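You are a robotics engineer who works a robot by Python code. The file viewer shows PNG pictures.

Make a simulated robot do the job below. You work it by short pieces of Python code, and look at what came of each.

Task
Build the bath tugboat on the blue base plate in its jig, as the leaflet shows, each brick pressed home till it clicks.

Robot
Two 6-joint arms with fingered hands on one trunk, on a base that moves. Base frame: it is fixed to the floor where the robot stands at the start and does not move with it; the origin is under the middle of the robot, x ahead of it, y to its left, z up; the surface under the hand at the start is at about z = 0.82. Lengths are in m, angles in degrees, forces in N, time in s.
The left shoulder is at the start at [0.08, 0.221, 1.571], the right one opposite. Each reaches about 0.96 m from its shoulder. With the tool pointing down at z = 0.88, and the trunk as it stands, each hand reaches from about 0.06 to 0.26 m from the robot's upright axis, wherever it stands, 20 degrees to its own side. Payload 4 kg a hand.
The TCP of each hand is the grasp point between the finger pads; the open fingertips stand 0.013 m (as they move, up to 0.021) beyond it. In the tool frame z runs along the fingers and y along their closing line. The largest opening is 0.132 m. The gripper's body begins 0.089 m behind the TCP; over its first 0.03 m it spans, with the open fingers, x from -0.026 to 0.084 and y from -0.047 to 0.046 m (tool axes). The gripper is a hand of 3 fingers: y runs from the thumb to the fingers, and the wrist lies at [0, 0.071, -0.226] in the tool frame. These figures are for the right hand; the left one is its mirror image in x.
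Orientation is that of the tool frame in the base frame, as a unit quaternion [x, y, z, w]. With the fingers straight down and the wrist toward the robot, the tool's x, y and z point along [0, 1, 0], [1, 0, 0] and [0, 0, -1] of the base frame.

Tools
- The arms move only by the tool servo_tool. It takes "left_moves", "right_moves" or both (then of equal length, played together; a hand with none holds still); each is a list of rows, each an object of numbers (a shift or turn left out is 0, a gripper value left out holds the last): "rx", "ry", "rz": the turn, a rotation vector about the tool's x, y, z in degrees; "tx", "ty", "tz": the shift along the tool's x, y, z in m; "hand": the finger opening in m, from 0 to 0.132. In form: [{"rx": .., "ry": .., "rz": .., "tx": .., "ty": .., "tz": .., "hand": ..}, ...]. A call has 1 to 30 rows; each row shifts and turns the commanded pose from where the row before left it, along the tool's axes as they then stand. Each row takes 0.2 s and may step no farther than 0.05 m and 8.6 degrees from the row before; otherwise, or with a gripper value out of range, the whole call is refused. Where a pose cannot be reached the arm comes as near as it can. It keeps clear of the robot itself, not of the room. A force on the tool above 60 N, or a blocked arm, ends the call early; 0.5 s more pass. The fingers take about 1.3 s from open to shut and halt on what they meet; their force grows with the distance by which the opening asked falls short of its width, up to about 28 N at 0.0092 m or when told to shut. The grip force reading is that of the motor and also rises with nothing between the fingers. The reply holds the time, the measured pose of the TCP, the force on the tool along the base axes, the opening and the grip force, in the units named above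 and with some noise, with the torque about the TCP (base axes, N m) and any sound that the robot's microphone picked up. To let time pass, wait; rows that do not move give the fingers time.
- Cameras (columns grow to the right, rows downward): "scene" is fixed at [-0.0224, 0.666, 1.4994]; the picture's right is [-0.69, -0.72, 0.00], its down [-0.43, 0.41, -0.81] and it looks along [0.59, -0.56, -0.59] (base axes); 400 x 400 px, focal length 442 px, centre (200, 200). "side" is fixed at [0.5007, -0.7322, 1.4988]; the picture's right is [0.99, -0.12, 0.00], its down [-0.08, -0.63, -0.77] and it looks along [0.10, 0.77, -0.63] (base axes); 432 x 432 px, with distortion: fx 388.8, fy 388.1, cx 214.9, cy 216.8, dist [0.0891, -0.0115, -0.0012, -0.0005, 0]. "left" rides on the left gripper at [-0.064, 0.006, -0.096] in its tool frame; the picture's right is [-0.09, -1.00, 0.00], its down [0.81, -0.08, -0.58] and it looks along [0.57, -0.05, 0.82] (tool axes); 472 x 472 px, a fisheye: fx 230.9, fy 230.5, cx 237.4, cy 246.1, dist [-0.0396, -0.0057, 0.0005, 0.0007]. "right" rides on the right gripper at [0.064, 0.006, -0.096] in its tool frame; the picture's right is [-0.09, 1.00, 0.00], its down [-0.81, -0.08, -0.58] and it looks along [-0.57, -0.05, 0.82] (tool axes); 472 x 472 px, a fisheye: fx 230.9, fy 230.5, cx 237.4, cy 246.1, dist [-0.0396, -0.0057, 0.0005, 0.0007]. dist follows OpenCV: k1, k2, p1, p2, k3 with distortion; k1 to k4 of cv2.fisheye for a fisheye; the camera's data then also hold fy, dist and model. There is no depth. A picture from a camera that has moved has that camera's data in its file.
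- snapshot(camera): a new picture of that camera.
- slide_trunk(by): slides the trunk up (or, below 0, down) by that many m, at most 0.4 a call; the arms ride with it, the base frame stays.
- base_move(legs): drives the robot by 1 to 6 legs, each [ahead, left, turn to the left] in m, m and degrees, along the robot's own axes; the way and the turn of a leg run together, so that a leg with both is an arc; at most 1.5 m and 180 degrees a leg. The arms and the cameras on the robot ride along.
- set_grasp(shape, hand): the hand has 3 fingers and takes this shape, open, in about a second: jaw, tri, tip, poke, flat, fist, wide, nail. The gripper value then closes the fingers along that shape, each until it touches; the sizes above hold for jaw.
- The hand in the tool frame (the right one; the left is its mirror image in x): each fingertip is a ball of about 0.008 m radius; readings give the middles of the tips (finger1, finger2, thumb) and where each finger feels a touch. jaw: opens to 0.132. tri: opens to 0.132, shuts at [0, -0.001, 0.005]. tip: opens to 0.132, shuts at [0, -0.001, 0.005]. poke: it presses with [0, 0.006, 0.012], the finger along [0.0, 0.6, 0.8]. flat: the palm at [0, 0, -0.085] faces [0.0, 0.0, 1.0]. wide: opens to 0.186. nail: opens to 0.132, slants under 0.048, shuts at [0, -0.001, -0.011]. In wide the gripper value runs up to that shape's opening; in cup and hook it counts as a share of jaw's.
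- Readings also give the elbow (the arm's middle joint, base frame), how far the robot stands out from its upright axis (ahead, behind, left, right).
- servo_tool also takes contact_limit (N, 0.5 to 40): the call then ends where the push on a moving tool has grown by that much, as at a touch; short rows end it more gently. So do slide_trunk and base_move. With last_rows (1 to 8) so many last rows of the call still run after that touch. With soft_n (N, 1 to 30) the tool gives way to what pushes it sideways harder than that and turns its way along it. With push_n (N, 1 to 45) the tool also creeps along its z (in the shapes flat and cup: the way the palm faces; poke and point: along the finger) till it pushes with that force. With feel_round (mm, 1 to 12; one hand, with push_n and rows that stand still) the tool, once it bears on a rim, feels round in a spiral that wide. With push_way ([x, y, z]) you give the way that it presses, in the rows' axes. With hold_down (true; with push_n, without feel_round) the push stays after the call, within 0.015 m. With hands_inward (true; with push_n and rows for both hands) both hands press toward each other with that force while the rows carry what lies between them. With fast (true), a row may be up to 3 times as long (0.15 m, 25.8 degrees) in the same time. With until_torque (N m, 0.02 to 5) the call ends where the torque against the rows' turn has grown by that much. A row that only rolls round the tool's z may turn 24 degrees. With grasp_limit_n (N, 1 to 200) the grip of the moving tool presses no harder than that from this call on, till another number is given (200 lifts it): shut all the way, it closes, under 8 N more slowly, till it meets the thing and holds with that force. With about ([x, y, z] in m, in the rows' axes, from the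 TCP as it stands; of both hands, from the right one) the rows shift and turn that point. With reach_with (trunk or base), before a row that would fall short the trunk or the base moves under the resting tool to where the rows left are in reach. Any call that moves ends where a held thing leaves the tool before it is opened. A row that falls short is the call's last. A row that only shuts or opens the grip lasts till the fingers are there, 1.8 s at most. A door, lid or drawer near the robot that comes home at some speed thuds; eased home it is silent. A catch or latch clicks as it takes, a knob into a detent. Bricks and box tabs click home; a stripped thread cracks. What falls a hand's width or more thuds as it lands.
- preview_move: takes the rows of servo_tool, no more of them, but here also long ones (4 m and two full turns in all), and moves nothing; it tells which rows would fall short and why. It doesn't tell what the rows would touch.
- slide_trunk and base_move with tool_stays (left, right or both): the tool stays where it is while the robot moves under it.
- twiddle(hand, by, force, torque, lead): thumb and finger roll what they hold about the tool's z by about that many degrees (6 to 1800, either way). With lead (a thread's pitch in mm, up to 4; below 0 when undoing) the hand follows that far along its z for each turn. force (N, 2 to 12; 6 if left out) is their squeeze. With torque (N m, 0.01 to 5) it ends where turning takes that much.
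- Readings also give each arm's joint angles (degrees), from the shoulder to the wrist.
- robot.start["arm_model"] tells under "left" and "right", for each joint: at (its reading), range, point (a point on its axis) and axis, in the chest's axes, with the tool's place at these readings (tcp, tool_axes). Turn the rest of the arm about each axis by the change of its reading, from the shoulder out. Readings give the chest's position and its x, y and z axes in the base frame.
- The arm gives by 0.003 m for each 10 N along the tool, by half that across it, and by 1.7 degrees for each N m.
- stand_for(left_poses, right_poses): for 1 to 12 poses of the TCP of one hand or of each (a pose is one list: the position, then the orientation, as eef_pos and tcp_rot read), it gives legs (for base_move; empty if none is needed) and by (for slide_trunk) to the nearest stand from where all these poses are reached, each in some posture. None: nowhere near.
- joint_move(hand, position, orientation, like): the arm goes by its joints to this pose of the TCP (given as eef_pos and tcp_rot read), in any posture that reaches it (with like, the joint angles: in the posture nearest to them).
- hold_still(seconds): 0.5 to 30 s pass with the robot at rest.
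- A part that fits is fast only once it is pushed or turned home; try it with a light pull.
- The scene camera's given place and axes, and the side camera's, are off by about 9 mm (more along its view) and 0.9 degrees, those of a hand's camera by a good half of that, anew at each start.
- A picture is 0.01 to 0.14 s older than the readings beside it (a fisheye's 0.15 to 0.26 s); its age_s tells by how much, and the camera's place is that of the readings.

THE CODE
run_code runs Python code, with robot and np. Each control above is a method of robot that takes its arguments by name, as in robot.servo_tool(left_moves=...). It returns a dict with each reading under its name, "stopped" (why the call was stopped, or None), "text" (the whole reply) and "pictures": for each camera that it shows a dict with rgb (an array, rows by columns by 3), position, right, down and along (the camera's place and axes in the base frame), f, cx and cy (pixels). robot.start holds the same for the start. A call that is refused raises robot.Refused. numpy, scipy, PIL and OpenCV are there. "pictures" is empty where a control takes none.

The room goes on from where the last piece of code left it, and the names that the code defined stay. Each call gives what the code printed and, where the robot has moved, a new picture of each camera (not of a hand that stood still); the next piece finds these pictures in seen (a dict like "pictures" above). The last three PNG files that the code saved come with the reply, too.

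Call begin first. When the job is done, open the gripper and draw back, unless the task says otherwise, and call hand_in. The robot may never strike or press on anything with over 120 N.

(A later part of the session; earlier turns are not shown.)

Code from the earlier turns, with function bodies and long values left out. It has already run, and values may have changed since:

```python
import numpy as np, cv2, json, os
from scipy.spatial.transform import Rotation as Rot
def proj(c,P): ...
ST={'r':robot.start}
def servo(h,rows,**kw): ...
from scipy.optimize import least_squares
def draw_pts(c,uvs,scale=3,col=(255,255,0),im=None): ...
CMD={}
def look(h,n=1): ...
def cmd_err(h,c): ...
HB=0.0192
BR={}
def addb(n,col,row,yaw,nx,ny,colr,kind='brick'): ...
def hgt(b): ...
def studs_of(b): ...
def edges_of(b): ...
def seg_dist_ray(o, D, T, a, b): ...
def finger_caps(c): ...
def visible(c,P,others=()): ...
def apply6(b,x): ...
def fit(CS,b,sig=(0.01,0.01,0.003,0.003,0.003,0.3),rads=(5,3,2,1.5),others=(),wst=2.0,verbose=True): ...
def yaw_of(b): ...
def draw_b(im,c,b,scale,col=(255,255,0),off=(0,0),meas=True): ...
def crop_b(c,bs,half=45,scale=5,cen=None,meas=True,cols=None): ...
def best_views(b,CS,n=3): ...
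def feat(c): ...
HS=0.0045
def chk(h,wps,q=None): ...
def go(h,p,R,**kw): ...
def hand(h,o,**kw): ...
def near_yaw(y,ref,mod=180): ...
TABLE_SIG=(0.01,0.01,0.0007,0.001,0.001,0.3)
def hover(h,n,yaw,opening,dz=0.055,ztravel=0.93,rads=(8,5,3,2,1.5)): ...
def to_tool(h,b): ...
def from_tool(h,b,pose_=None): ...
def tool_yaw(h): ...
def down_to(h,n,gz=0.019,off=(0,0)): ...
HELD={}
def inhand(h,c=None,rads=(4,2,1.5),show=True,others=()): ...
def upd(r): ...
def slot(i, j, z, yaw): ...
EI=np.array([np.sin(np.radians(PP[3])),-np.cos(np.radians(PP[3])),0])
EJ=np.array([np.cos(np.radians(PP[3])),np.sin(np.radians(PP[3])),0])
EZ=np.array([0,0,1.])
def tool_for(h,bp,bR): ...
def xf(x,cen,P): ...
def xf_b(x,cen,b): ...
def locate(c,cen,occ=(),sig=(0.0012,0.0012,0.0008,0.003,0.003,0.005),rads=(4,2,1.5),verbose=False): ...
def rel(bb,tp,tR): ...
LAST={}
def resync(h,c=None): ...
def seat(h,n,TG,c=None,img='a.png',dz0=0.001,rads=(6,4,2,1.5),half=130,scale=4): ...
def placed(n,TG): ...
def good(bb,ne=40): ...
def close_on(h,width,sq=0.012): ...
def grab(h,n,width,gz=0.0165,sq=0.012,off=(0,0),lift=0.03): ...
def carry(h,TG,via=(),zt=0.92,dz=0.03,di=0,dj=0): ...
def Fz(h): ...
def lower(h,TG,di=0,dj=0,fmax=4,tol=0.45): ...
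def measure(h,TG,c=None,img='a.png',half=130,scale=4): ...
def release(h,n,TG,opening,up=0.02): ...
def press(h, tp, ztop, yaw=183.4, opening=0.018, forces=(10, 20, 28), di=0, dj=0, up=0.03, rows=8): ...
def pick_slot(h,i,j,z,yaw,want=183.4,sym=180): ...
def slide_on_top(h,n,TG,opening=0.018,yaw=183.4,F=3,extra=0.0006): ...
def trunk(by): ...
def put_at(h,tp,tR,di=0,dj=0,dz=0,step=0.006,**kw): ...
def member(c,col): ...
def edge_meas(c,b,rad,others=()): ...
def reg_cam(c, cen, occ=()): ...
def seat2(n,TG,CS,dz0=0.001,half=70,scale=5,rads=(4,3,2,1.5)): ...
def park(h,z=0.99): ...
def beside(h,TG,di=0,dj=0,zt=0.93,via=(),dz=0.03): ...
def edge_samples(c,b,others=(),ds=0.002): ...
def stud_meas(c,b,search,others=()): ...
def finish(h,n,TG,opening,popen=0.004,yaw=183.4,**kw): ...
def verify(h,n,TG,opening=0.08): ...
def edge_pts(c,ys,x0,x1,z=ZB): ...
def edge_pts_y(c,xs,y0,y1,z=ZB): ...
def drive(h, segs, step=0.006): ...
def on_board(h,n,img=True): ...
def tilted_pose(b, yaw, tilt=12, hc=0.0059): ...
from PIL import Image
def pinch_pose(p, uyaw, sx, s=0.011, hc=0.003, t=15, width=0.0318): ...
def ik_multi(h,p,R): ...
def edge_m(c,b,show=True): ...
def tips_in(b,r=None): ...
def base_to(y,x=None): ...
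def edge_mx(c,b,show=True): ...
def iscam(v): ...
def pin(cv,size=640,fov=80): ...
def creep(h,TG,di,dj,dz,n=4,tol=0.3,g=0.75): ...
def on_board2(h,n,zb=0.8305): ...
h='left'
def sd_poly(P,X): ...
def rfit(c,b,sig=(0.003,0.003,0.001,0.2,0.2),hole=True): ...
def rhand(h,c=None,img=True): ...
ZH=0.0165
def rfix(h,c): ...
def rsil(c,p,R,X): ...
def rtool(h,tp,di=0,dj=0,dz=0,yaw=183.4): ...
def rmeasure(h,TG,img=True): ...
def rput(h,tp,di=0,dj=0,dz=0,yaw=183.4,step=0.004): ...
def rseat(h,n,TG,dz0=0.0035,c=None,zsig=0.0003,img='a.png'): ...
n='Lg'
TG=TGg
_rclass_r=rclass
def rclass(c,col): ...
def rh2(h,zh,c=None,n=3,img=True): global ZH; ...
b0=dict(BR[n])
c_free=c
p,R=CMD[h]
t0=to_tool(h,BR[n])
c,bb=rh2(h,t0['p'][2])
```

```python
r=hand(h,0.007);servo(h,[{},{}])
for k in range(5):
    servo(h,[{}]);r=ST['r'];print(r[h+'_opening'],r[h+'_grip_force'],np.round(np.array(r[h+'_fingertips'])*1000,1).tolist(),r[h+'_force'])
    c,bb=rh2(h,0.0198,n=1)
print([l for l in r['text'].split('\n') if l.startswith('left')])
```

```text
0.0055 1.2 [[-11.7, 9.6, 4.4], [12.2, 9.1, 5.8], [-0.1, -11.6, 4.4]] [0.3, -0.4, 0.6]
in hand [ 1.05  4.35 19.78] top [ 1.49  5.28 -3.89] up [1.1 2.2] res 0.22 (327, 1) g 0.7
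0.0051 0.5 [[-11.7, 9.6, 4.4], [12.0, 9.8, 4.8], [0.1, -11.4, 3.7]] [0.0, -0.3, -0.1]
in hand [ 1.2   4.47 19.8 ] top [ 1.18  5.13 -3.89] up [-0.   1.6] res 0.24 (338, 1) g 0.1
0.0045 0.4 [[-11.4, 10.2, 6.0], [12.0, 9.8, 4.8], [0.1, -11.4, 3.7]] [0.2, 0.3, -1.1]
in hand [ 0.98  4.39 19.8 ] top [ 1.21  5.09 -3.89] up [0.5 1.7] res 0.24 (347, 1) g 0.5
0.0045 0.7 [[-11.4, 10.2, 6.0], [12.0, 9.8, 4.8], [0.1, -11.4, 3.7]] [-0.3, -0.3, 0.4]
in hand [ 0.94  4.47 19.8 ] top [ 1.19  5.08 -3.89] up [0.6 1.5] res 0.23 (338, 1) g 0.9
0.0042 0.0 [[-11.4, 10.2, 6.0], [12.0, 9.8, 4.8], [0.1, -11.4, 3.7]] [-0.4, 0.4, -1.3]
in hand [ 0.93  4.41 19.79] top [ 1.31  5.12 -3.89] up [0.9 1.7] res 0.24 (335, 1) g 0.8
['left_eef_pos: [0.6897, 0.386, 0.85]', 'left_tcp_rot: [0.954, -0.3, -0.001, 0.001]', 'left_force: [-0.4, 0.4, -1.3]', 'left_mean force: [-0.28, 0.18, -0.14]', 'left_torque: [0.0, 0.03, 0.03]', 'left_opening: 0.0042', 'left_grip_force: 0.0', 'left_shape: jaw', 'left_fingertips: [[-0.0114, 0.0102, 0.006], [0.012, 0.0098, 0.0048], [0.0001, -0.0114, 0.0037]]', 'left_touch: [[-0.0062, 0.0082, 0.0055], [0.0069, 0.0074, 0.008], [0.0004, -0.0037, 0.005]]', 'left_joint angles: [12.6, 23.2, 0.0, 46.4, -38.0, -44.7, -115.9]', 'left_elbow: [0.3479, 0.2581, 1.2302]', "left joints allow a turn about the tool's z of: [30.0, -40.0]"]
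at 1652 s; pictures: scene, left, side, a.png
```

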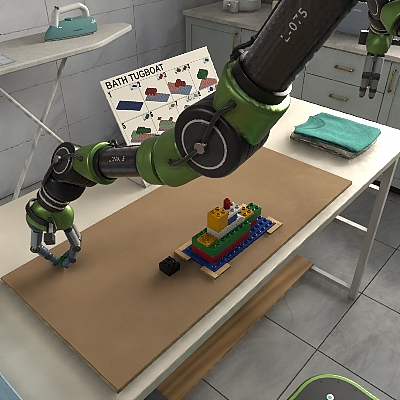

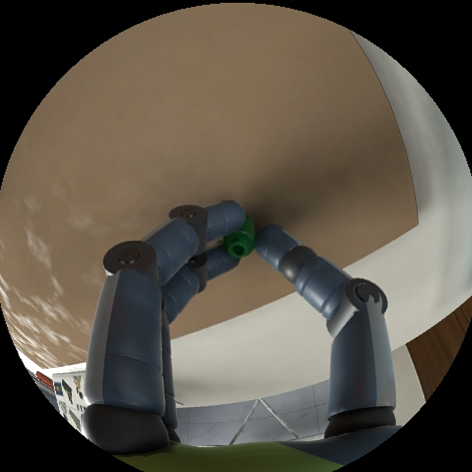

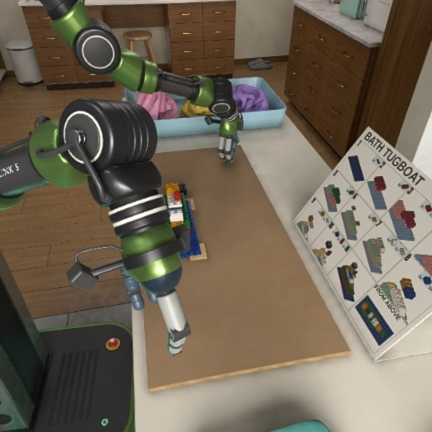

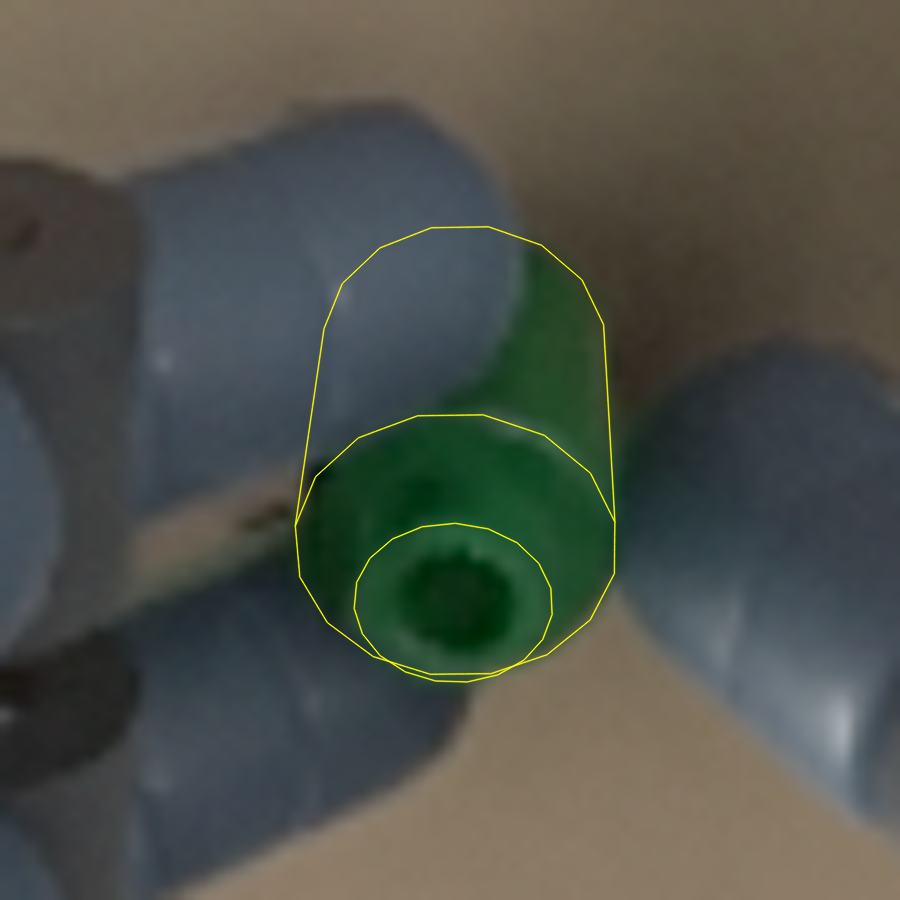

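```python
r=hand(h,0.0,grasp_limit_n=4);servo(h,[{},{}])
for k in range(4):
    servo(h,[{},{}]);r=ST['r'];print(r[h+'_opening'],r[h+'_grip_force'],np.round(np.array(r[h+'_fingertips'])*1000,1).tolist(),r[h+'_touch'],r[h+'_force'])
    c,bb=rh2(h,0.0198,n=1)
```

```text
0.0035 3.4 [[-12.8, 9.2, 5.1], [11.5, 9.0, 5.2], [-0.8, -10.6, 4.1]] [[-0.0066, 0.0072, 0.0053], [0.0066, 0.0068, 0.008], [-0.0002, -0.004, 0.0042]] [-0.2, -0.2, 0.3]
in hand [ 1.01  3.89 19.76] top [ 1.65  5.73 -3.86] up [1.5 4.5] res 0.12 (285, 1) g 4.2
0.0035 3.9 [[-12.8, 9.2, 5.1], [11.5, 9.0, 5.2], [-0.8, -10.6, 4.1]] [[-0.0062, 0.0069, 0.0049], [0.0063, 0.0077, 0.0074], [-0.0003, -0.0044, 0.0041]] [0.0, 0.4, -0.1]
in hand [ 1.1   3.85 19.8 ] top [ 1.62  5.7  -3.82] up [1.3 4.5] res 0.13 (281, 1) g 3.6
0.0035 4.1 [[-12.8, 9.2, 5.1], [11.5, 9.0, 5.2], [-0.8, -10.6, 4.1]] [[-0.0072, 0.0065, 0.0052], [0.0069, 0.007, 0.0081], [0.0004, -0.0033, 0.0042]] [-0.1, -0.5, -0.1]
in hand [ 1.08  3.88 19.8 ] top [ 1.6   5.72 -3.82] up [1.3 4.5] res 0.11 (284, 1) g 4.0
0.0035 3.8 [[-12.8, 9.2, 5.1], [11.5, 9.0, 5.2], [-0.8, -10.6, 4.1]] [[-0.0068, 0.0066, 0.0049], [0.0075, 0.0073, 0.0084], [0.0002, -0.0039, 0.0044]] [-0.4, -0.8, 0.6]
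in hand [ 1.02  3.93 19.8 ] top [ 1.65  5.69 -3.83] up [1.5 4.2] res 0.10 (277, 1) g 4.1
at 1657 s; pictures: scene, side, a.png
```

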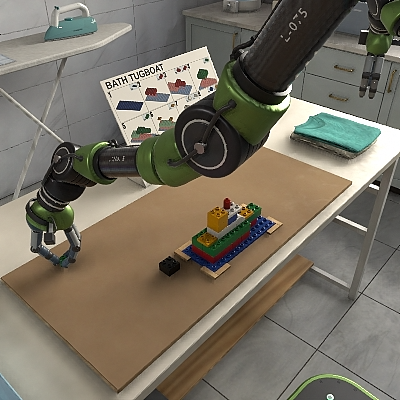

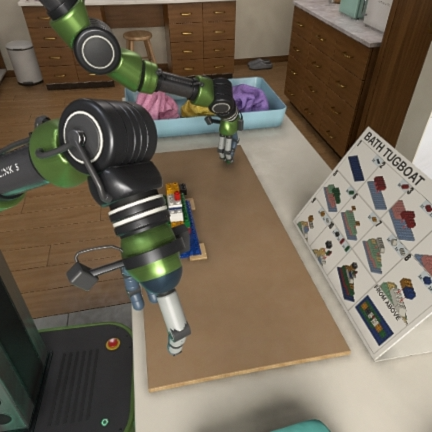

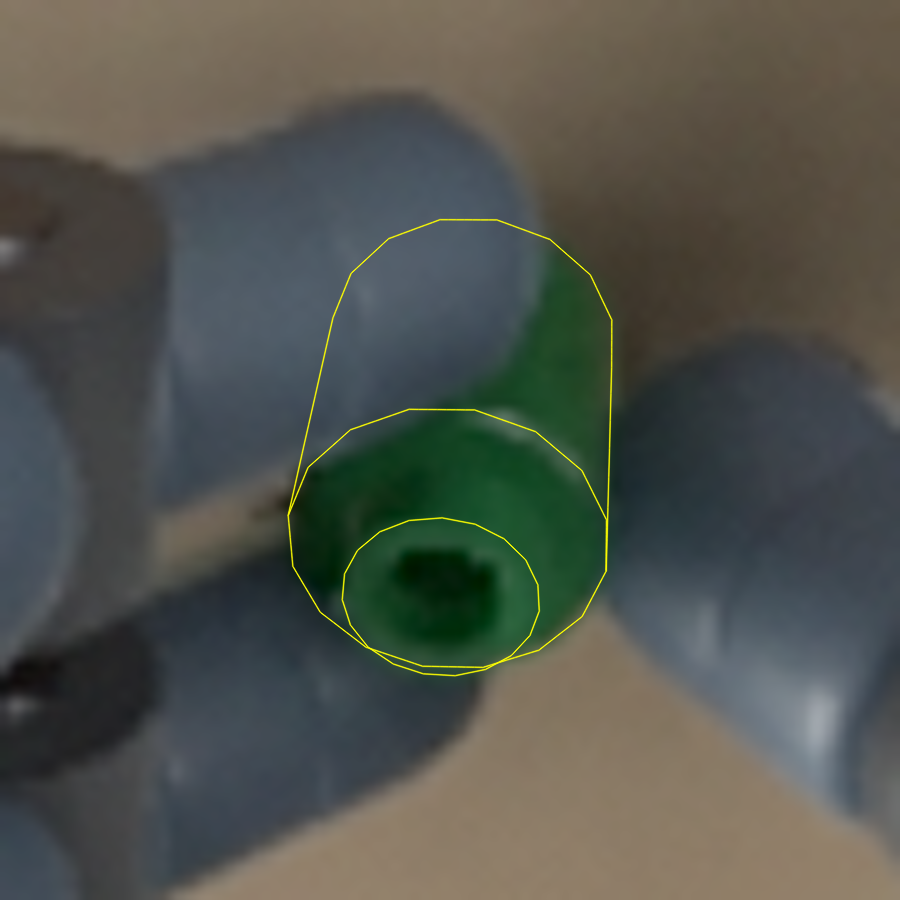

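```python
for dz in (0.003,0.010):
    p,R=CMD[h];go(h,p+[0,0,dz],R,step=0.003);servo(h,[{},{},{}]);r=ST['r']
    print(r[h+'_opening'],r[h+'_grip_force'],np.round(np.array(r[h+'_fingertips'])*1000,1).tolist(),r[h+'_touch'])
    c,bb=rh2(h,0.0198,n=2)
```

```text
0.0032 4.0 [[-12.8, 9.2, 5.1], [11.5, 9.0, 5.2], [-0.8, -10.6, 4.1]] [[-0.0076, 0.0078, 0.0049], [0.0069, 0.0069, 0.0063], [0.001, -0.0044, 0.0038]]
in hand [ 0.95  3.92 19.79] top [ 1.64  5.81 -3.82] up [1.7 4.6] res 0.15 (290, 1) g 4.1
0.0032 3.9 [[-12.8, 9.2, 5.1], [11.5, 9.0, 5.2], [-0.8, -10.6, 4.1]] [[-0.0067, 0.0075, 0.0057], [0.0065, 0.0067, 0.0062], [0.0001, -0.0045, 0.004]]
in hand [ 1.15  4.3  19.82] top [ 1.51  5.74 -3.83] up [0.9 3.5] res 0.15 (296, 1) g 3.5
at 1663 s; pictures: scene, left, side, a.png
```

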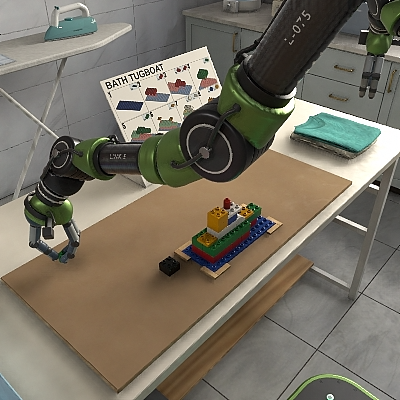

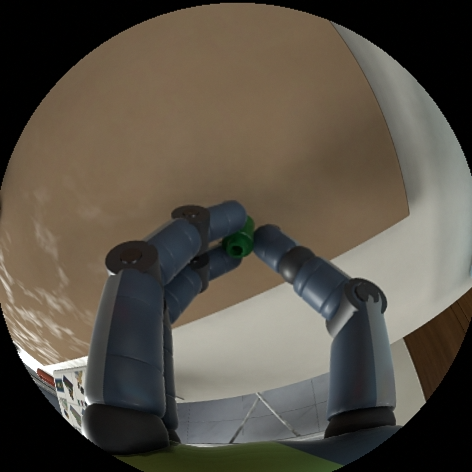

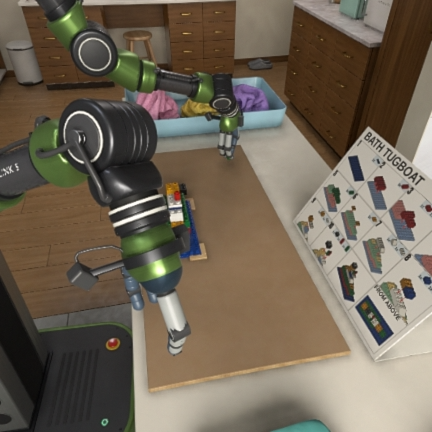

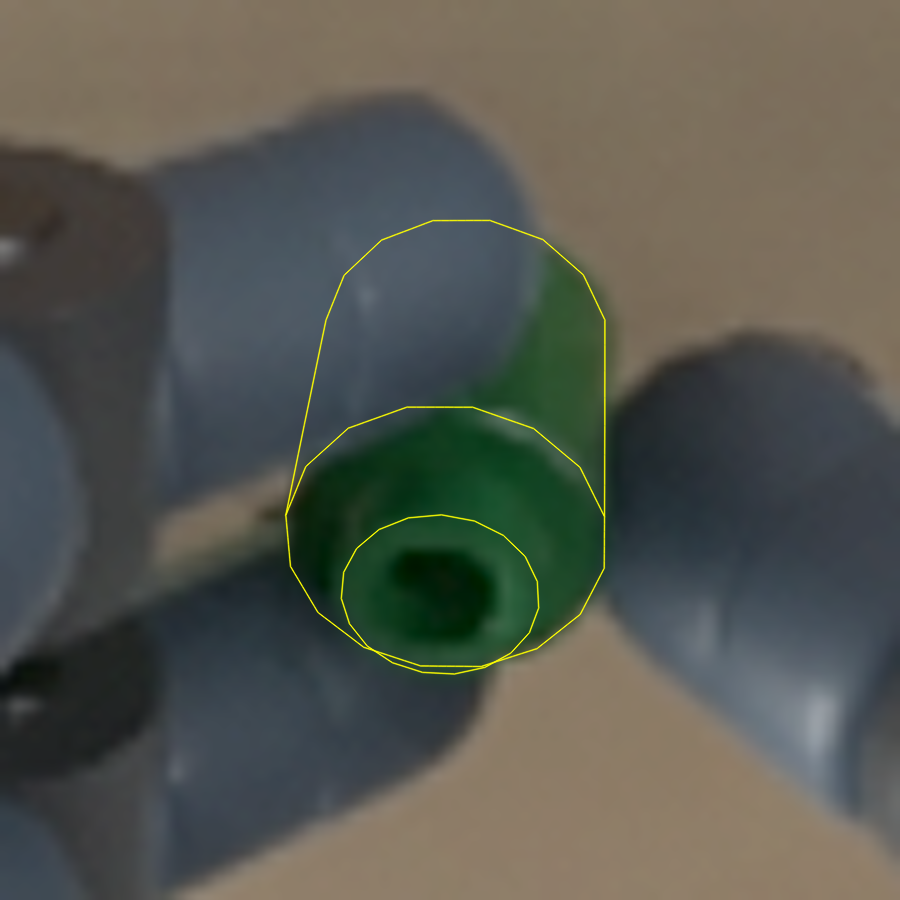

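```python
from scipy.ndimage import map_coordinates
def lum(c): return c['rgb'].astype(float)@[0.299,0.587,0.114]
def outline(c,p,R,rad=0.0079,N=72):
    a=np.linspace(0,2*np.pi,N,endpoint=False);C=np.c_[np.cos(a),np.sin(a),0*a]*rad
    P=proj(c,p+np.r_[C,C+[0,0,HB]]@R.T);H=cv2.convexHull(P.astype(np.float32))[:,0].astype(float)
    Hc=np.r_[H,H[:1]];s=np.r_[0,np.cumsum(np.linalg.norm(np.diff(Hc,axis=0),axis=1))];t=np.arange(0,s[-1],1.5)
    Q=np.c_[np.interp(t,s,Hc[:,0]),np.interp(t,s,Hc[:,1])];T=np.roll(Q,-1,0)-np.roll(Q,1,0);Nn=np.c_[T[:,1],-T[:,0]];Nn/=np.linalg.norm(Nn,axis=1)[:,None]
    if ((Q-Q.mean(0))*Nn).sum()<0:Nn=-Nn
    return Q,Nn
def lum_edges(c,p,R):
    L=lum(c);I=c['rgb'].astype(float);Q,Nn=outline(c,p,R);out=[];s=np.arange(-3.5,3.6,0.25)
    for q,nn in zip(Q,Nn):
        X=q+s[:,None]*nn;v=map_coordinates(L,[X[:,1],X[:,0]],order=3)
        o=np.array([map_coordinates(I[...,k],[[q[1]+4*nn[1]],[q[0]+4*nn[0]]],order=1)[0] for k in range(3)])
        i_=np.array([map_coordinates(I[...,k],[[q[1]-3*nn[1]],[q[0]-3*nn[0]]],order=1)[0] for k in range(3)])
        if o[0]>o[2]*1.2 and o[0]>o[1]*1.05 and i_[1]>i_[2]*1.15 and i_[1]>i_[0]*1.05 and v[-3:].mean()-v[:6].mean()>18:
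            g=np.gradient(v);k=np.argmax(g[2:-2])+2;w=np.clip(g[max(k-5,0):k+6]-0.4*g[k],0,None);e=(s[max(k-5,0):k+6]*w).sum()/w.sum();out.append(np.r_[q+e*nn,nn,e])
    return np.array(out)
p,R=CMD[h];go(h,p+[0,0,0.02],R,step=0.005);servo(h,[{},{}])
c,bb=rh2(h,0.0198,n=4,img=False)
ims=[]
for cc,b_ in ((c_free,None),(c,bb)):
    if b_ is None:
        b_=fit([cc],from_tool(h,dict(t0,p=np.array([0.00224,0.00431,0.01976])),cc['cmd']),TABLE_SIG,rads=(2,1.5))
    E=lum_edges(cc,b_['p'],b_['R']);print(np.round(np.c_[np.degrees(np.arctan2(-E[:,3],E[:,2])),E[:,4]],1).T.tolist())
    cen=proj(cc,b_['p']+b_['R']@[0,0,0.011])[0];u0,v0=np.round(cen).astype(int)-35
    im=crop_b(cc,[b_],35,10,meas=False,cen=cen);draw_pts(None,E[:,:2]-[u0,v0],10,(255,0,255),im);ims.append(im)
Image.fromarray(np.hstack(ims)).save('a.png')
```

```text
in hand [ 1.    4.5  19.81] top [ 1.58  5.62 -3.86] up [1.4 2.7] res 0.14 (290, 1) g 4.0
Lg [0.687  0.3821 0.831 ] yaw 73.5 up [-0.  0.] res 0.13 (31, 1)
[[-3.0, -8.2, -15.6, -23.1, -30.6, -37.2, -43.3, -49.3, -55.1, -60.4, -70.1, -74.7, -79.2, -83.7, -88.3, -92.7, -97.0, -101.5, -106.0, -110.7, -115.6, -121.0, -126.6, -132.3, 175.3, 175.3, 175.3, 175.3, 175.3, 175.3, 175.3, 175.3, 175.3, 120.3, 114.2, 108.6, 103.3, 98.1, 92.7, 87.2, 81.9, 76.7, 71.3, 6.9, 6.9, 6.9, 5.9, 4.5], [-0.4, -0.4, -0.2, 0.1, -0.1, -0.1, -0.3, -0.3, -0.1, -0.2, -3.2, -3.0, -2.5, -2.4, -2.1, -2.5, -2.6, -2.9, -3.2, -0.2, -0.3, -0.1, -0.3, -0.6, 0.2, -0.5, -0.5, -0.7, -0.8, -0.6, -0.7, -1.1, -1.4, -0.2, -0.1, -0.3, -0.5, -0.4, -0.1, -0.2, -0.3, -0.6, -0.3, -0.1, -0.4, -0.4, -0.5, -0.4]]
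[[-37.5, -43.9, -50.4, -56.5, -61.9, -66.9, -71.8, -76.5, -81.2, 178.4, 172.4, 170.0, 50.2, 43.7, 37.4, 30.2, 22.6, 15.2, 7.4, 2.3, 1.2, 1.2], [-0.2, 0.2, 0.0, 0.0, 0.1, 0.3, 0.1, 0.3, 2.7, -0.3, 2.6, 0.1, 0.1, 0.2, 0.3, 0.5, 0.7, 0.7, 0.9, 1.3, 1.3, 1.1]]
at 1666 s; pictures: scene, left, side, a.png
```

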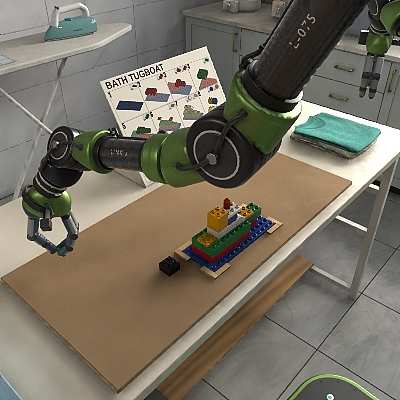

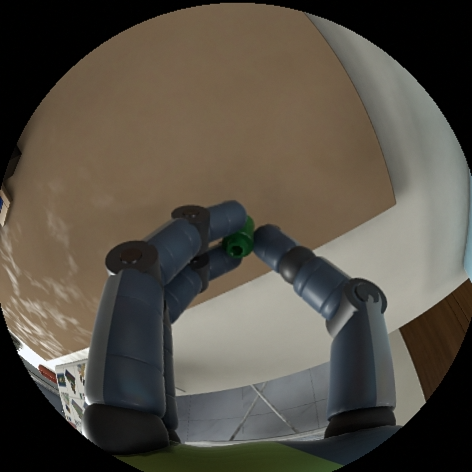

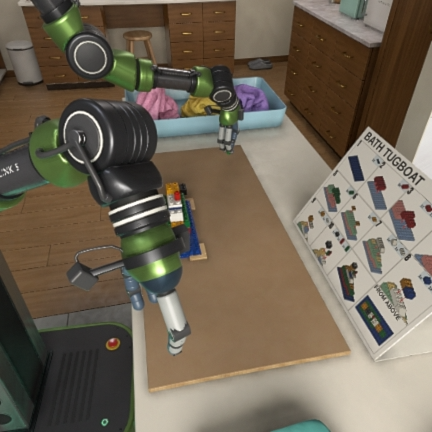

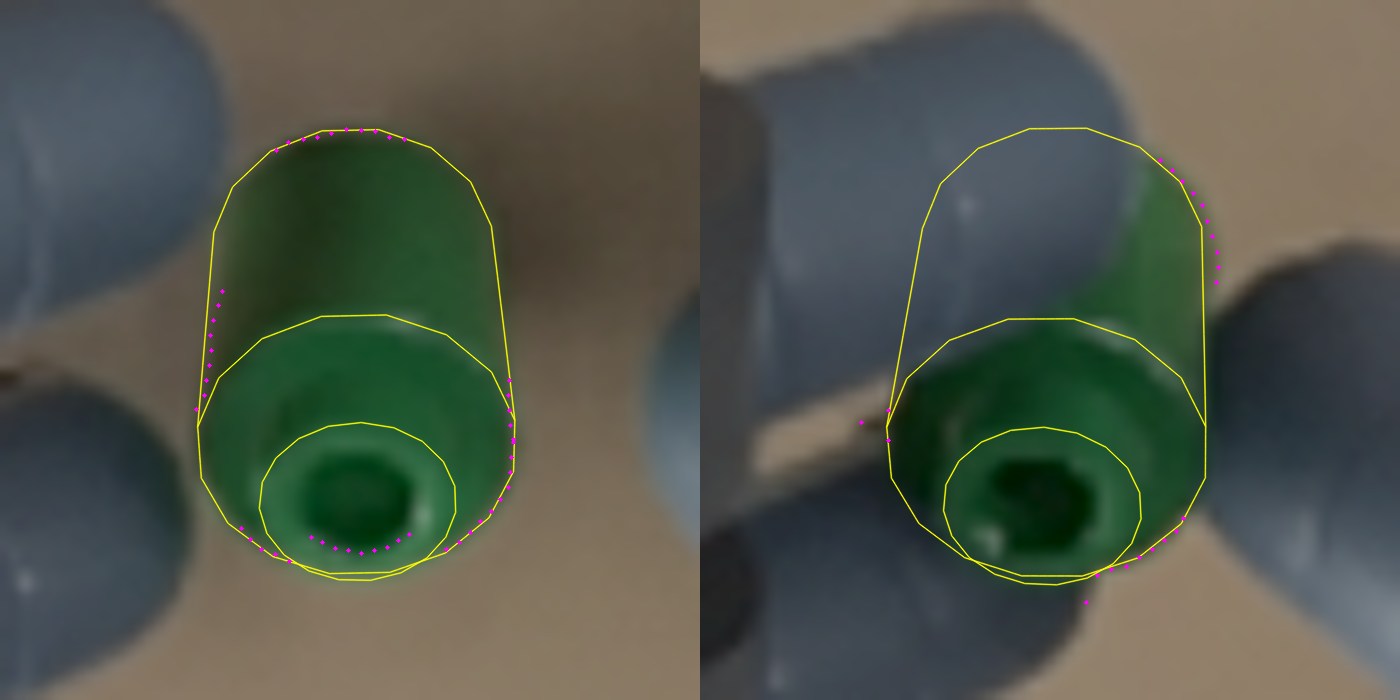

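```python
def rlum(h,c,bb,rad=0.00775):
    p0,R0=bb['p'].copy(),bb['R'].copy();piv=p0+R0@[0,0,0.013];hl=bb['hl'];Rc=c['cmd'][1]
    def pose(x):
        R=Rot.from_rotvec([x[2],x[3],0]).as_matrix()@R0;return piv+Rc@[x[0],x[1],0]-R@[0,0,0.013],R
    x=np.zeros(4);a=np.linspace(0,2*np.pi,72,endpoint=False);C=np.c_[np.cos(a),np.sin(a),0*a]*rad
    for it in range(3):
        E=lum_edges(c,*pose(x));E=E[np.abs(E[:,4])<2.0]
        def fn(x):
            p,R=pose(x);P=proj(c,p+np.r_[C,C+[0,0,HB]]@R.T)
            d=(E[:,:2]*E[:,2:4]).sum(1)-(E[:,2:4]@P.T).max(1)
            return np.r_[d,(proj(c,p+R@[0,0,HB+HS])[0]-hl)*1.5,x/[0.003,0.003,0.2,0.2]*0.3]
        s=least_squares(fn,x,loss='soft_l1',f_scale=0.3,x_scale=[1e-3,1e-3,0.05,0.05]);x=s.x
    b2=dict(bb);b2['p'],b2['R']=pose(x);t=to_tool(h,b2)
    print('lum in hand',np.round(t['p']*1000,2),'top',np.round((t['p']+t['R']@[0,0,HB+HS])*1000,2),'up',np.round(np.degrees(t['R'][:2,2]),1),len(E),'res %.2f'%np.sqrt(np.mean(s.fun**2)))
    return t,b2,E
TS=[]
t,b2,E=rlum(h,c,bb);TS.append(t)
for dp in ([0,0,0.02],[-0.02,-0.02,0.02],[-0.02,-0.03,0.02]):
    p,R=CMD[h];go(h,p+dp,R,step=0.01);servo(h,[{},{}])
    c,bb=rh2(h,0.0198,n=3,img=False);t,b2,E=rlum(h,c,bb);TS.append(t)
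cen=proj(c,b2['p']+b2['R']@[0,0,0.011])[0];u0,v0=np.round(cen).astype(int)-35
im=crop_b(c,[b2],35,12,meas=False,cen=cen);draw_pts(None,E[:,:2]-[u0,v0],12,(255,0,255),im);Image.fromarray(im).save('a.png')
```

```text
lum in hand [ 1.38  3.58 19.76] top [ 1.56  5.89 -3.82] up [0.4 5.6] 20 res 0.13
in hand [ 1.05  4.55 19.8 ] top [ 1.56  5.62 -3.87] up [1.2 2.6] res 0.13 (284, 1) g 4.1
lum in hand [ 1.36  3.62 19.76] top [ 1.52  5.86 -3.83] up [0.4 5.4] 20 res 0.15
in hand [ 1.11  4.47 19.8 ] top [ 1.58  5.72 -3.86] up [1.1 3. ] res 0.16 (288, 1) g 3.9
lum in hand [ 1.39  3.58 19.75] top [ 1.57  6.02 -3.82] up [0.4 5.9] 20 res 0.26
in hand [ 0.88  4.55 19.8 ] top [ 1.83  5.71 -3.86] up [2.3 2.8] res 0.17 (284, 1) g 4.1
lum in hand [ 1.19  3.65 19.74] top [ 2.01  6.14 -3.81] up [2. 6.] 21 res 0.16
at 1676 s; pictures: scene, left, side, a.png
```

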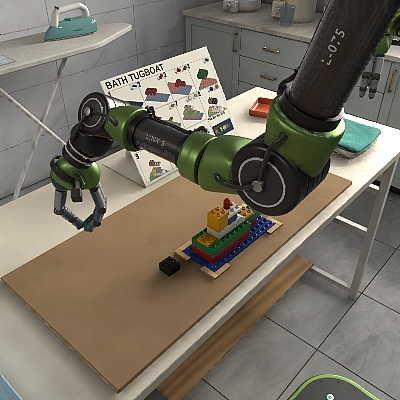

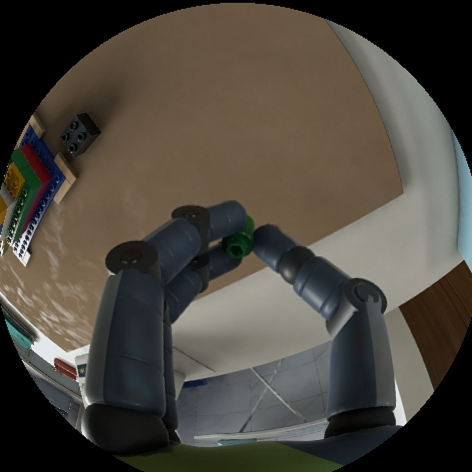

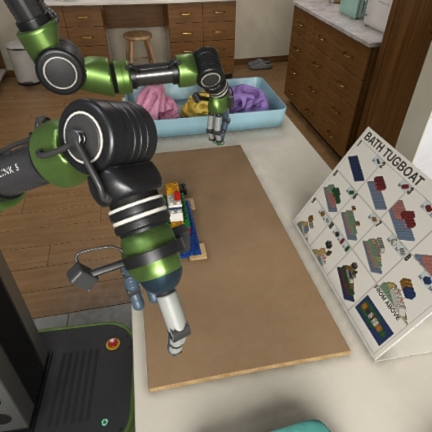

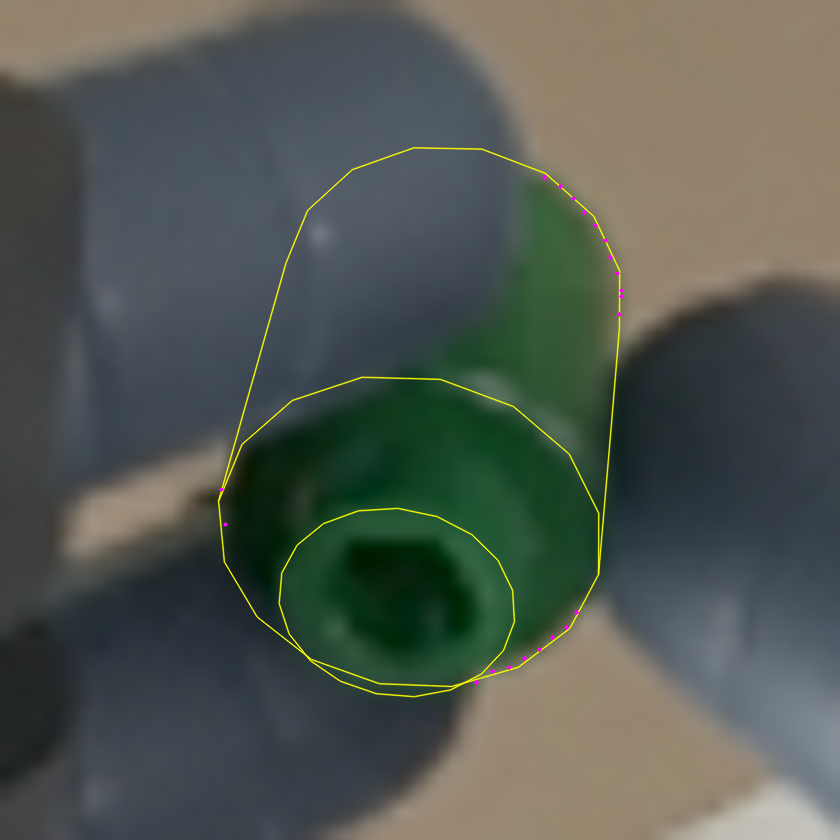

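```python
HELD[h]=TS[-1];YG=248.9
p,R=CMD[h];go(h,[p[0]-0.02,p[1]-0.03,0.975],R,step=0.015)
pt,Rt_=rtool(h,TG[0],0,0,0.045,YG);print(pt)
go(h,[0.585,0.12,pt[2]],Rt_,step=0.02,astep=4);servo(h,[{},{},{}])
for k in range(2):
    c,bb=rh2(h,0.0198,n=3,img=False);t,b2,E=rlum(h,c,bb);TS.append(t);HELD[h]=t;servo(h,[{},{},{}])
print(cmd_err(h,c),ST['r'][h+'_touch'])
cen=proj(c,b2['p']+b2['R']@[0,0,0.011])[0];u0,v0=np.round(cen).astype(int)-35
im=crop_b(c,[b2],35,12,meas=False,cen=cen);draw_pts(None,E[:,:2]-[u0,v0],12,(255,0,255),im);Image.fromarray(im).save('a.png')
# tips in the light's frame, in (i,j,z) at the put pose
pp,RR=rtool(h,TG[0],0,0,0.0033,YG);T=np.array(ST['r'][h+'_fingertips']);W=((pp+T@RR.T)-TG[0])@np.c_[EI,EJ,EZ]*1000
print(np.round(W,1),'dist to red axis',np.round(np.hypot(W[:,0],W[:,1]-16),1),'to own',np.round(np.hypot(W[:,0],W[:,1]),1))
```

```text
[0.4898 0.0728 0.9854]
in hand [ 0.68  5.14 19.9 ] top [ 1.61  5.75 -3.77] up [2.3 1.5] res 0.16 (268, 1) g 3.8
lum in hand [ 1.25  3.72 19.85] top [ 1.75  5.94 -3.74] up [1.2 5.4] 19 res 0.10
in hand [ 0.68  5.14 19.89] top [ 1.6   5.74 -3.78] up [2.2 1.4] res 0.16 (267, 1) g 3.9
lum in hand [ 1.25  3.71 19.85] top [ 1.74  5.95 -3.74] up [1.2 5.4] 19 res 0.10
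(array([ 1.8, -0.9,  0.3]), array([-0.08,  0.04, -0.17])) [[-0.0071, 0.008, 0.0048], [0.008, 0.0073, 0.0066], [-0.0003, -0.0033, 0.0047]]
[[ -2.2 -14.8  18.2]
 [  7.6   7.4  18.6]
 [-15.3   4.4  17.6]] dist to red axis [30.8 11.5 19.2] to own [14.9 10.7 15.9]
at 1686 s; pictures: scene, left, side, a.png
```

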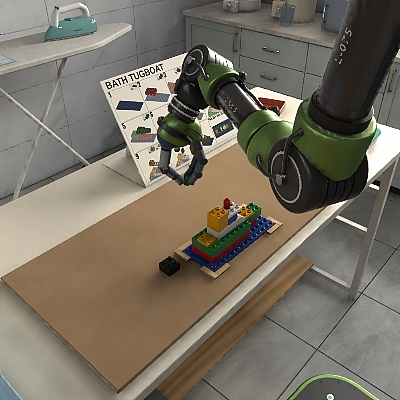

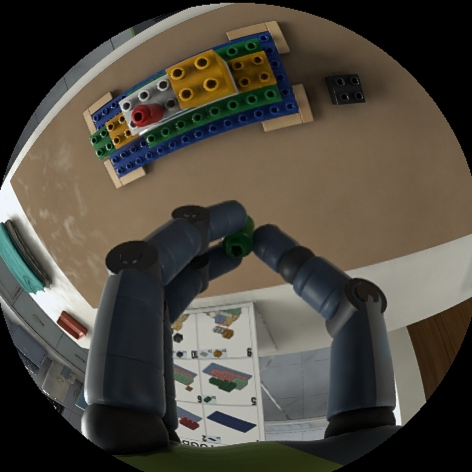

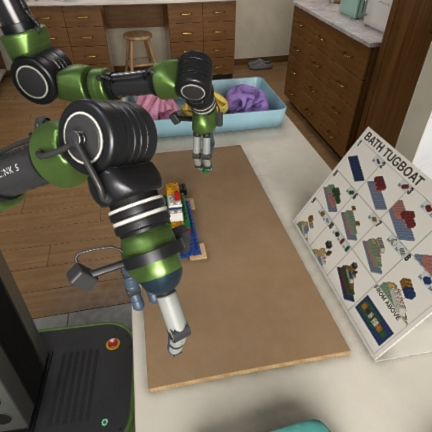

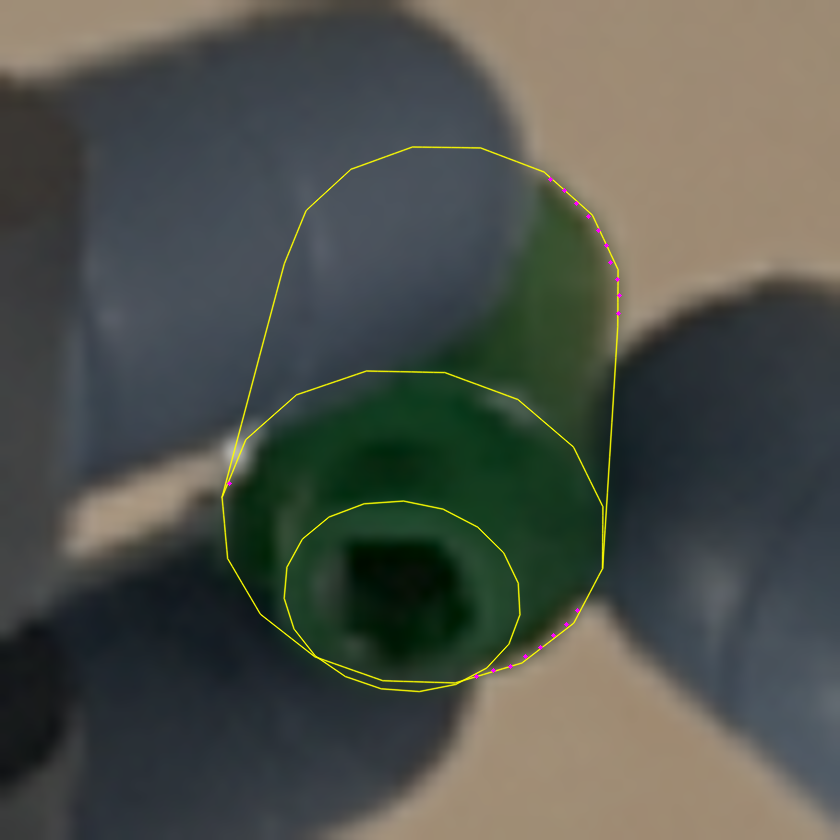

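```python
YG=241.0
t=dict(TS[-1]);t['p']=np.mean([q['p'] for q in TS[-3:]],0);HELD[h]=t
pt,Rp=rtool(h,TG[0],0,0,0.045,YG)
go(h,[0.585,0.12,pt[2]],Rp,astep=3);go(h,pt,Rp,step=0.015);servo(h,[{},{},{}])
tp=rmeasure(h,TG)
rput(h,tp,0,0,0.028,YG);tp=rmeasure(h,TG)
Image.fromarray(LAST['c']['rgb']).resize((944,944),Image.LANCZOS).save('b.png')
```

```text
off [ 0.33 -0.1  44.74] lean [-0.  0.] F [-0.4 -0.2 -0.1] | top shift [-0.3  0.1] g 4.0 | ref [0.1 0.3 0.3] 34 302 0.14
off [ 0.6   0.22 29.02] lean [-0.  0.] F [-0.1 -0.2  0.3] | top shift [-0.3  0.1] g 3.9 | ref [-0.2  0.9 -0.8] 34 293 0.10
at 1693 s; pictures: scene, left, side, a.png, b.png
```

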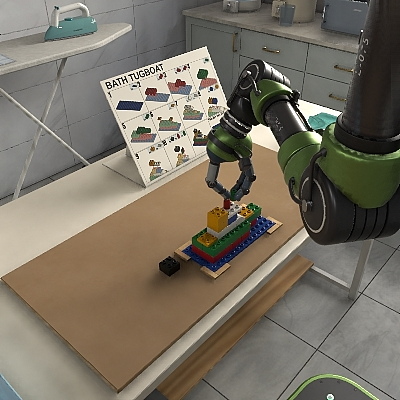

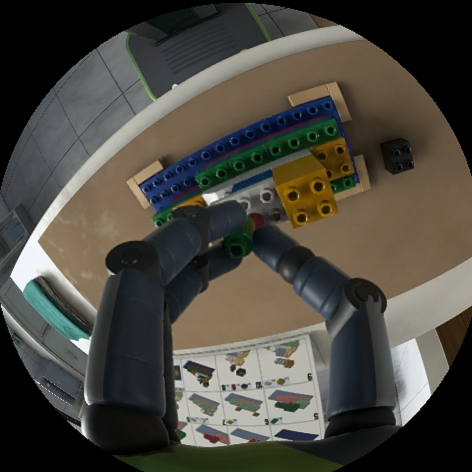

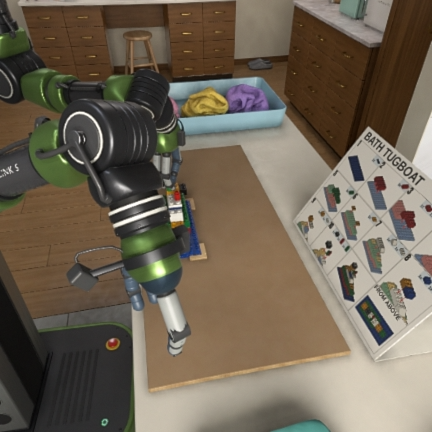

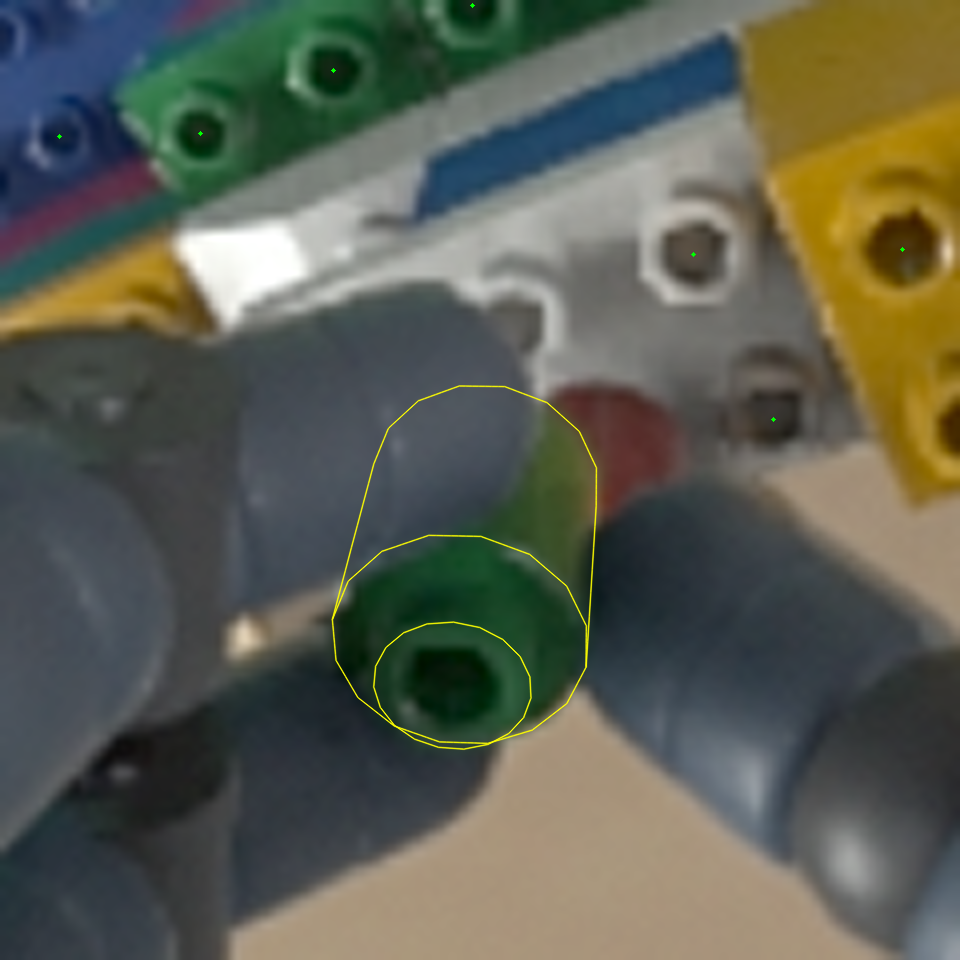

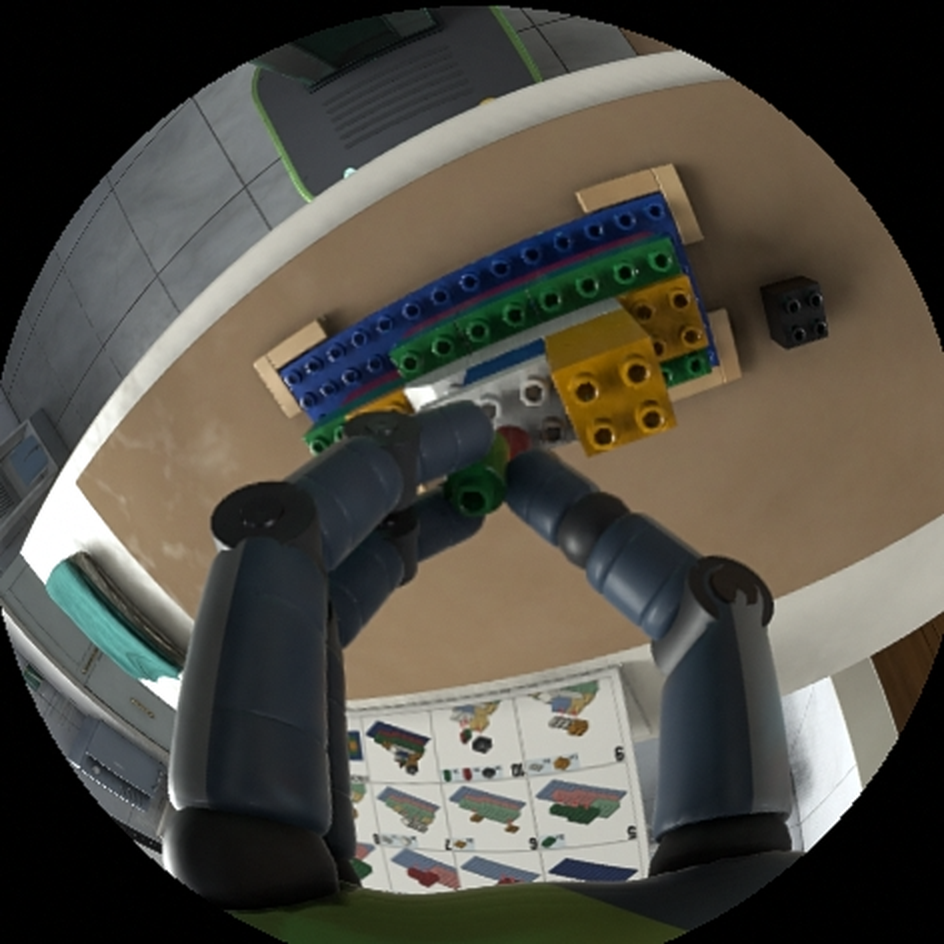

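```python
def rstep(di,dj,dz,frac=1.0):
    d=LAST['d'];p,R=CMD[h];go(h,p+frac*((di-d[0])*EI+(dj-d[1])*EJ)/1000+(dz-d[2])*EZ/1000,R,step=0.003);servo(h,[{},{},{}])
    tp=rmeasure(h,TG);print('   touch',ST['r'][h+'_touch'],ST['r'].get('heard'));return tp
tp=rstep(0,-1.5,26);tp=rstep(0,-1.5,16);tp=rstep(0,-1.0,9)
```

```text
off [-0.02 -1.69 26.13] lean [-0.  0.] F [ 0.2 -0.5 -0.3] | top shift [-0.3  0.1] g 3.8 | ref [ 0.   0.9 -0.9] 32 283 0.08
   touch [[-0.0067, 0.0079, 0.0053], [0.008, 0.0066, 0.0053], [0.0003, -0.0032, 0.0047]] None
off [-0.47 -1.09 15.55] lean [-0.  0.] F [ 0.   0.2 -0.2] | top shift [-0.3  0.2] g 3.8 | ref [-0.4  0.4 -0.4] 31 250 0.10
   touch [[-0.0069, 0.0073, 0.0047], [0.0081, 0.007, 0.0061], [-0.0004, -0.0022, 0.0035]] None
off [ 0.   -1.32  9.1 ] lean [-0.  0.] F [0.  0.2 0.2] | top shift [-0.3  0.2] g 4.2 | ref [-0.   0.4 -0.5] 31 244 0.10
   touch [[-0.007, 0.008, 0.0053], [0.0076, 0.0069, 0.0061], [0.0008, -0.0033, 0.0039]] None
at 1699 s; pictures: scene, left, side, a.png
```

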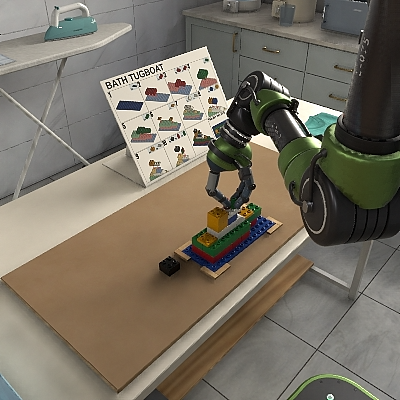

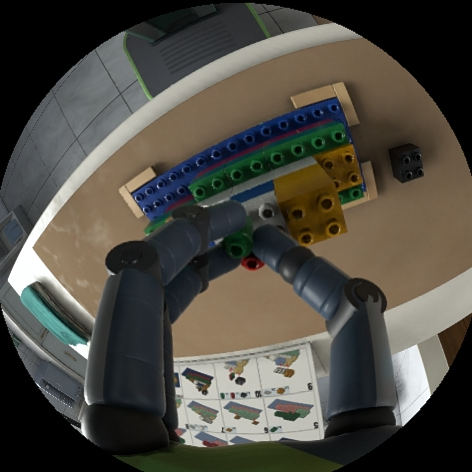

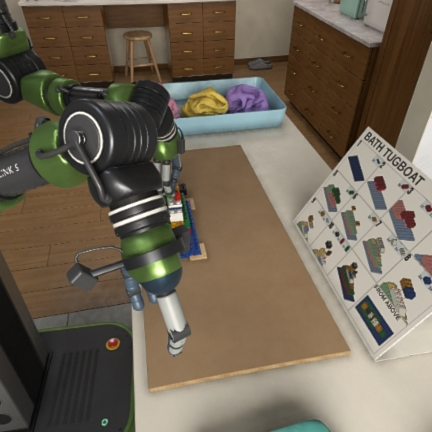

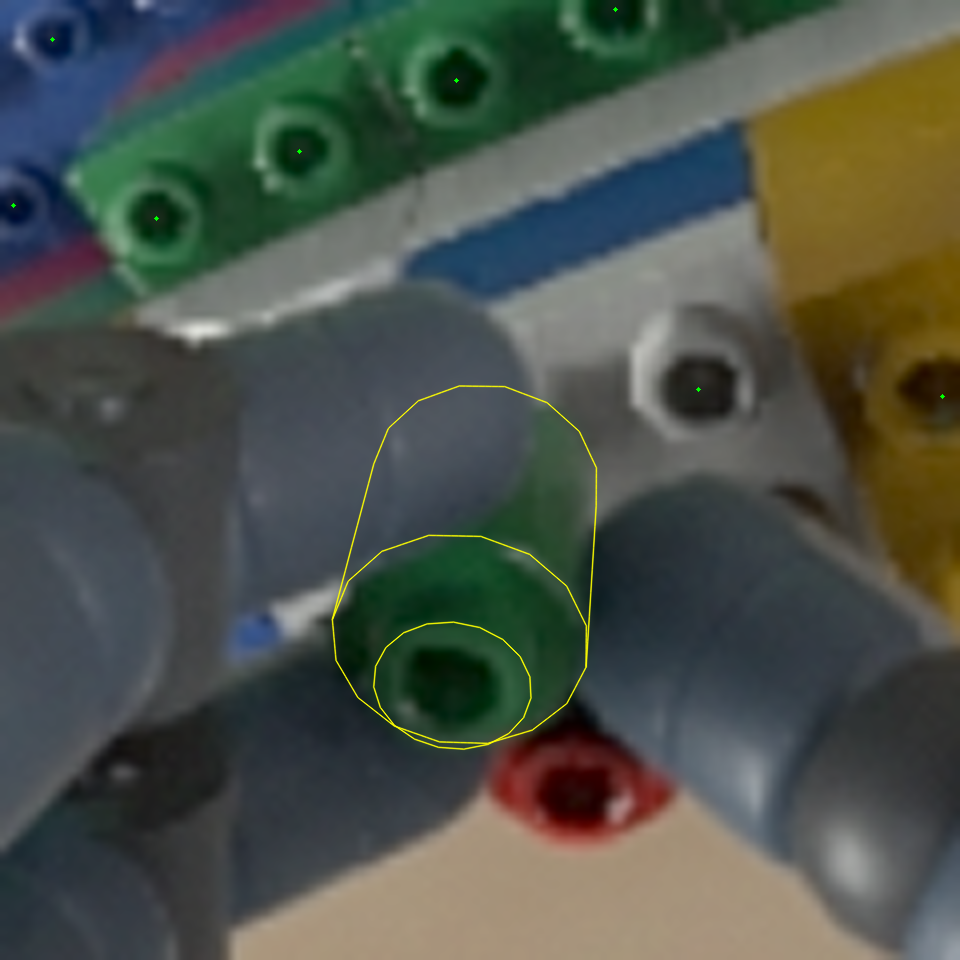

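```python
tp=rstep(0.1,0.0,7.0);tp=rstep(0.1,0.1,5.8,frac=0.7)
```

```text
off [ 0.34 -0.18  7.1 ] lean [-0.  0.] F [-0.1 -0.1  0.4] | top shift [-0.2  0.1] g 3.9 | ref [ 0.1  0.7 -0.6] 31 239 0.10
   touch [[-0.0063, 0.0078, 0.0052], [0.008, 0.0068, 0.0065], [-0.0005, -0.003, 0.0033]] None
off [ 0.26 -0.09  5.8 ] lean [-0.  0.] F [-0.5 -0.1  0.4] | top shift [-0.2  0.1] g 4.5 | ref [ 0.2  0.8 -0.6] 31 243 0.10
   touch [[-0.0073, 0.0081, 0.005], [0.0089, 0.0057, 0.0058], [0.0001, -0.0036, 0.004]] None
at 1703 s; pictures: scene, left, side, a.png
```

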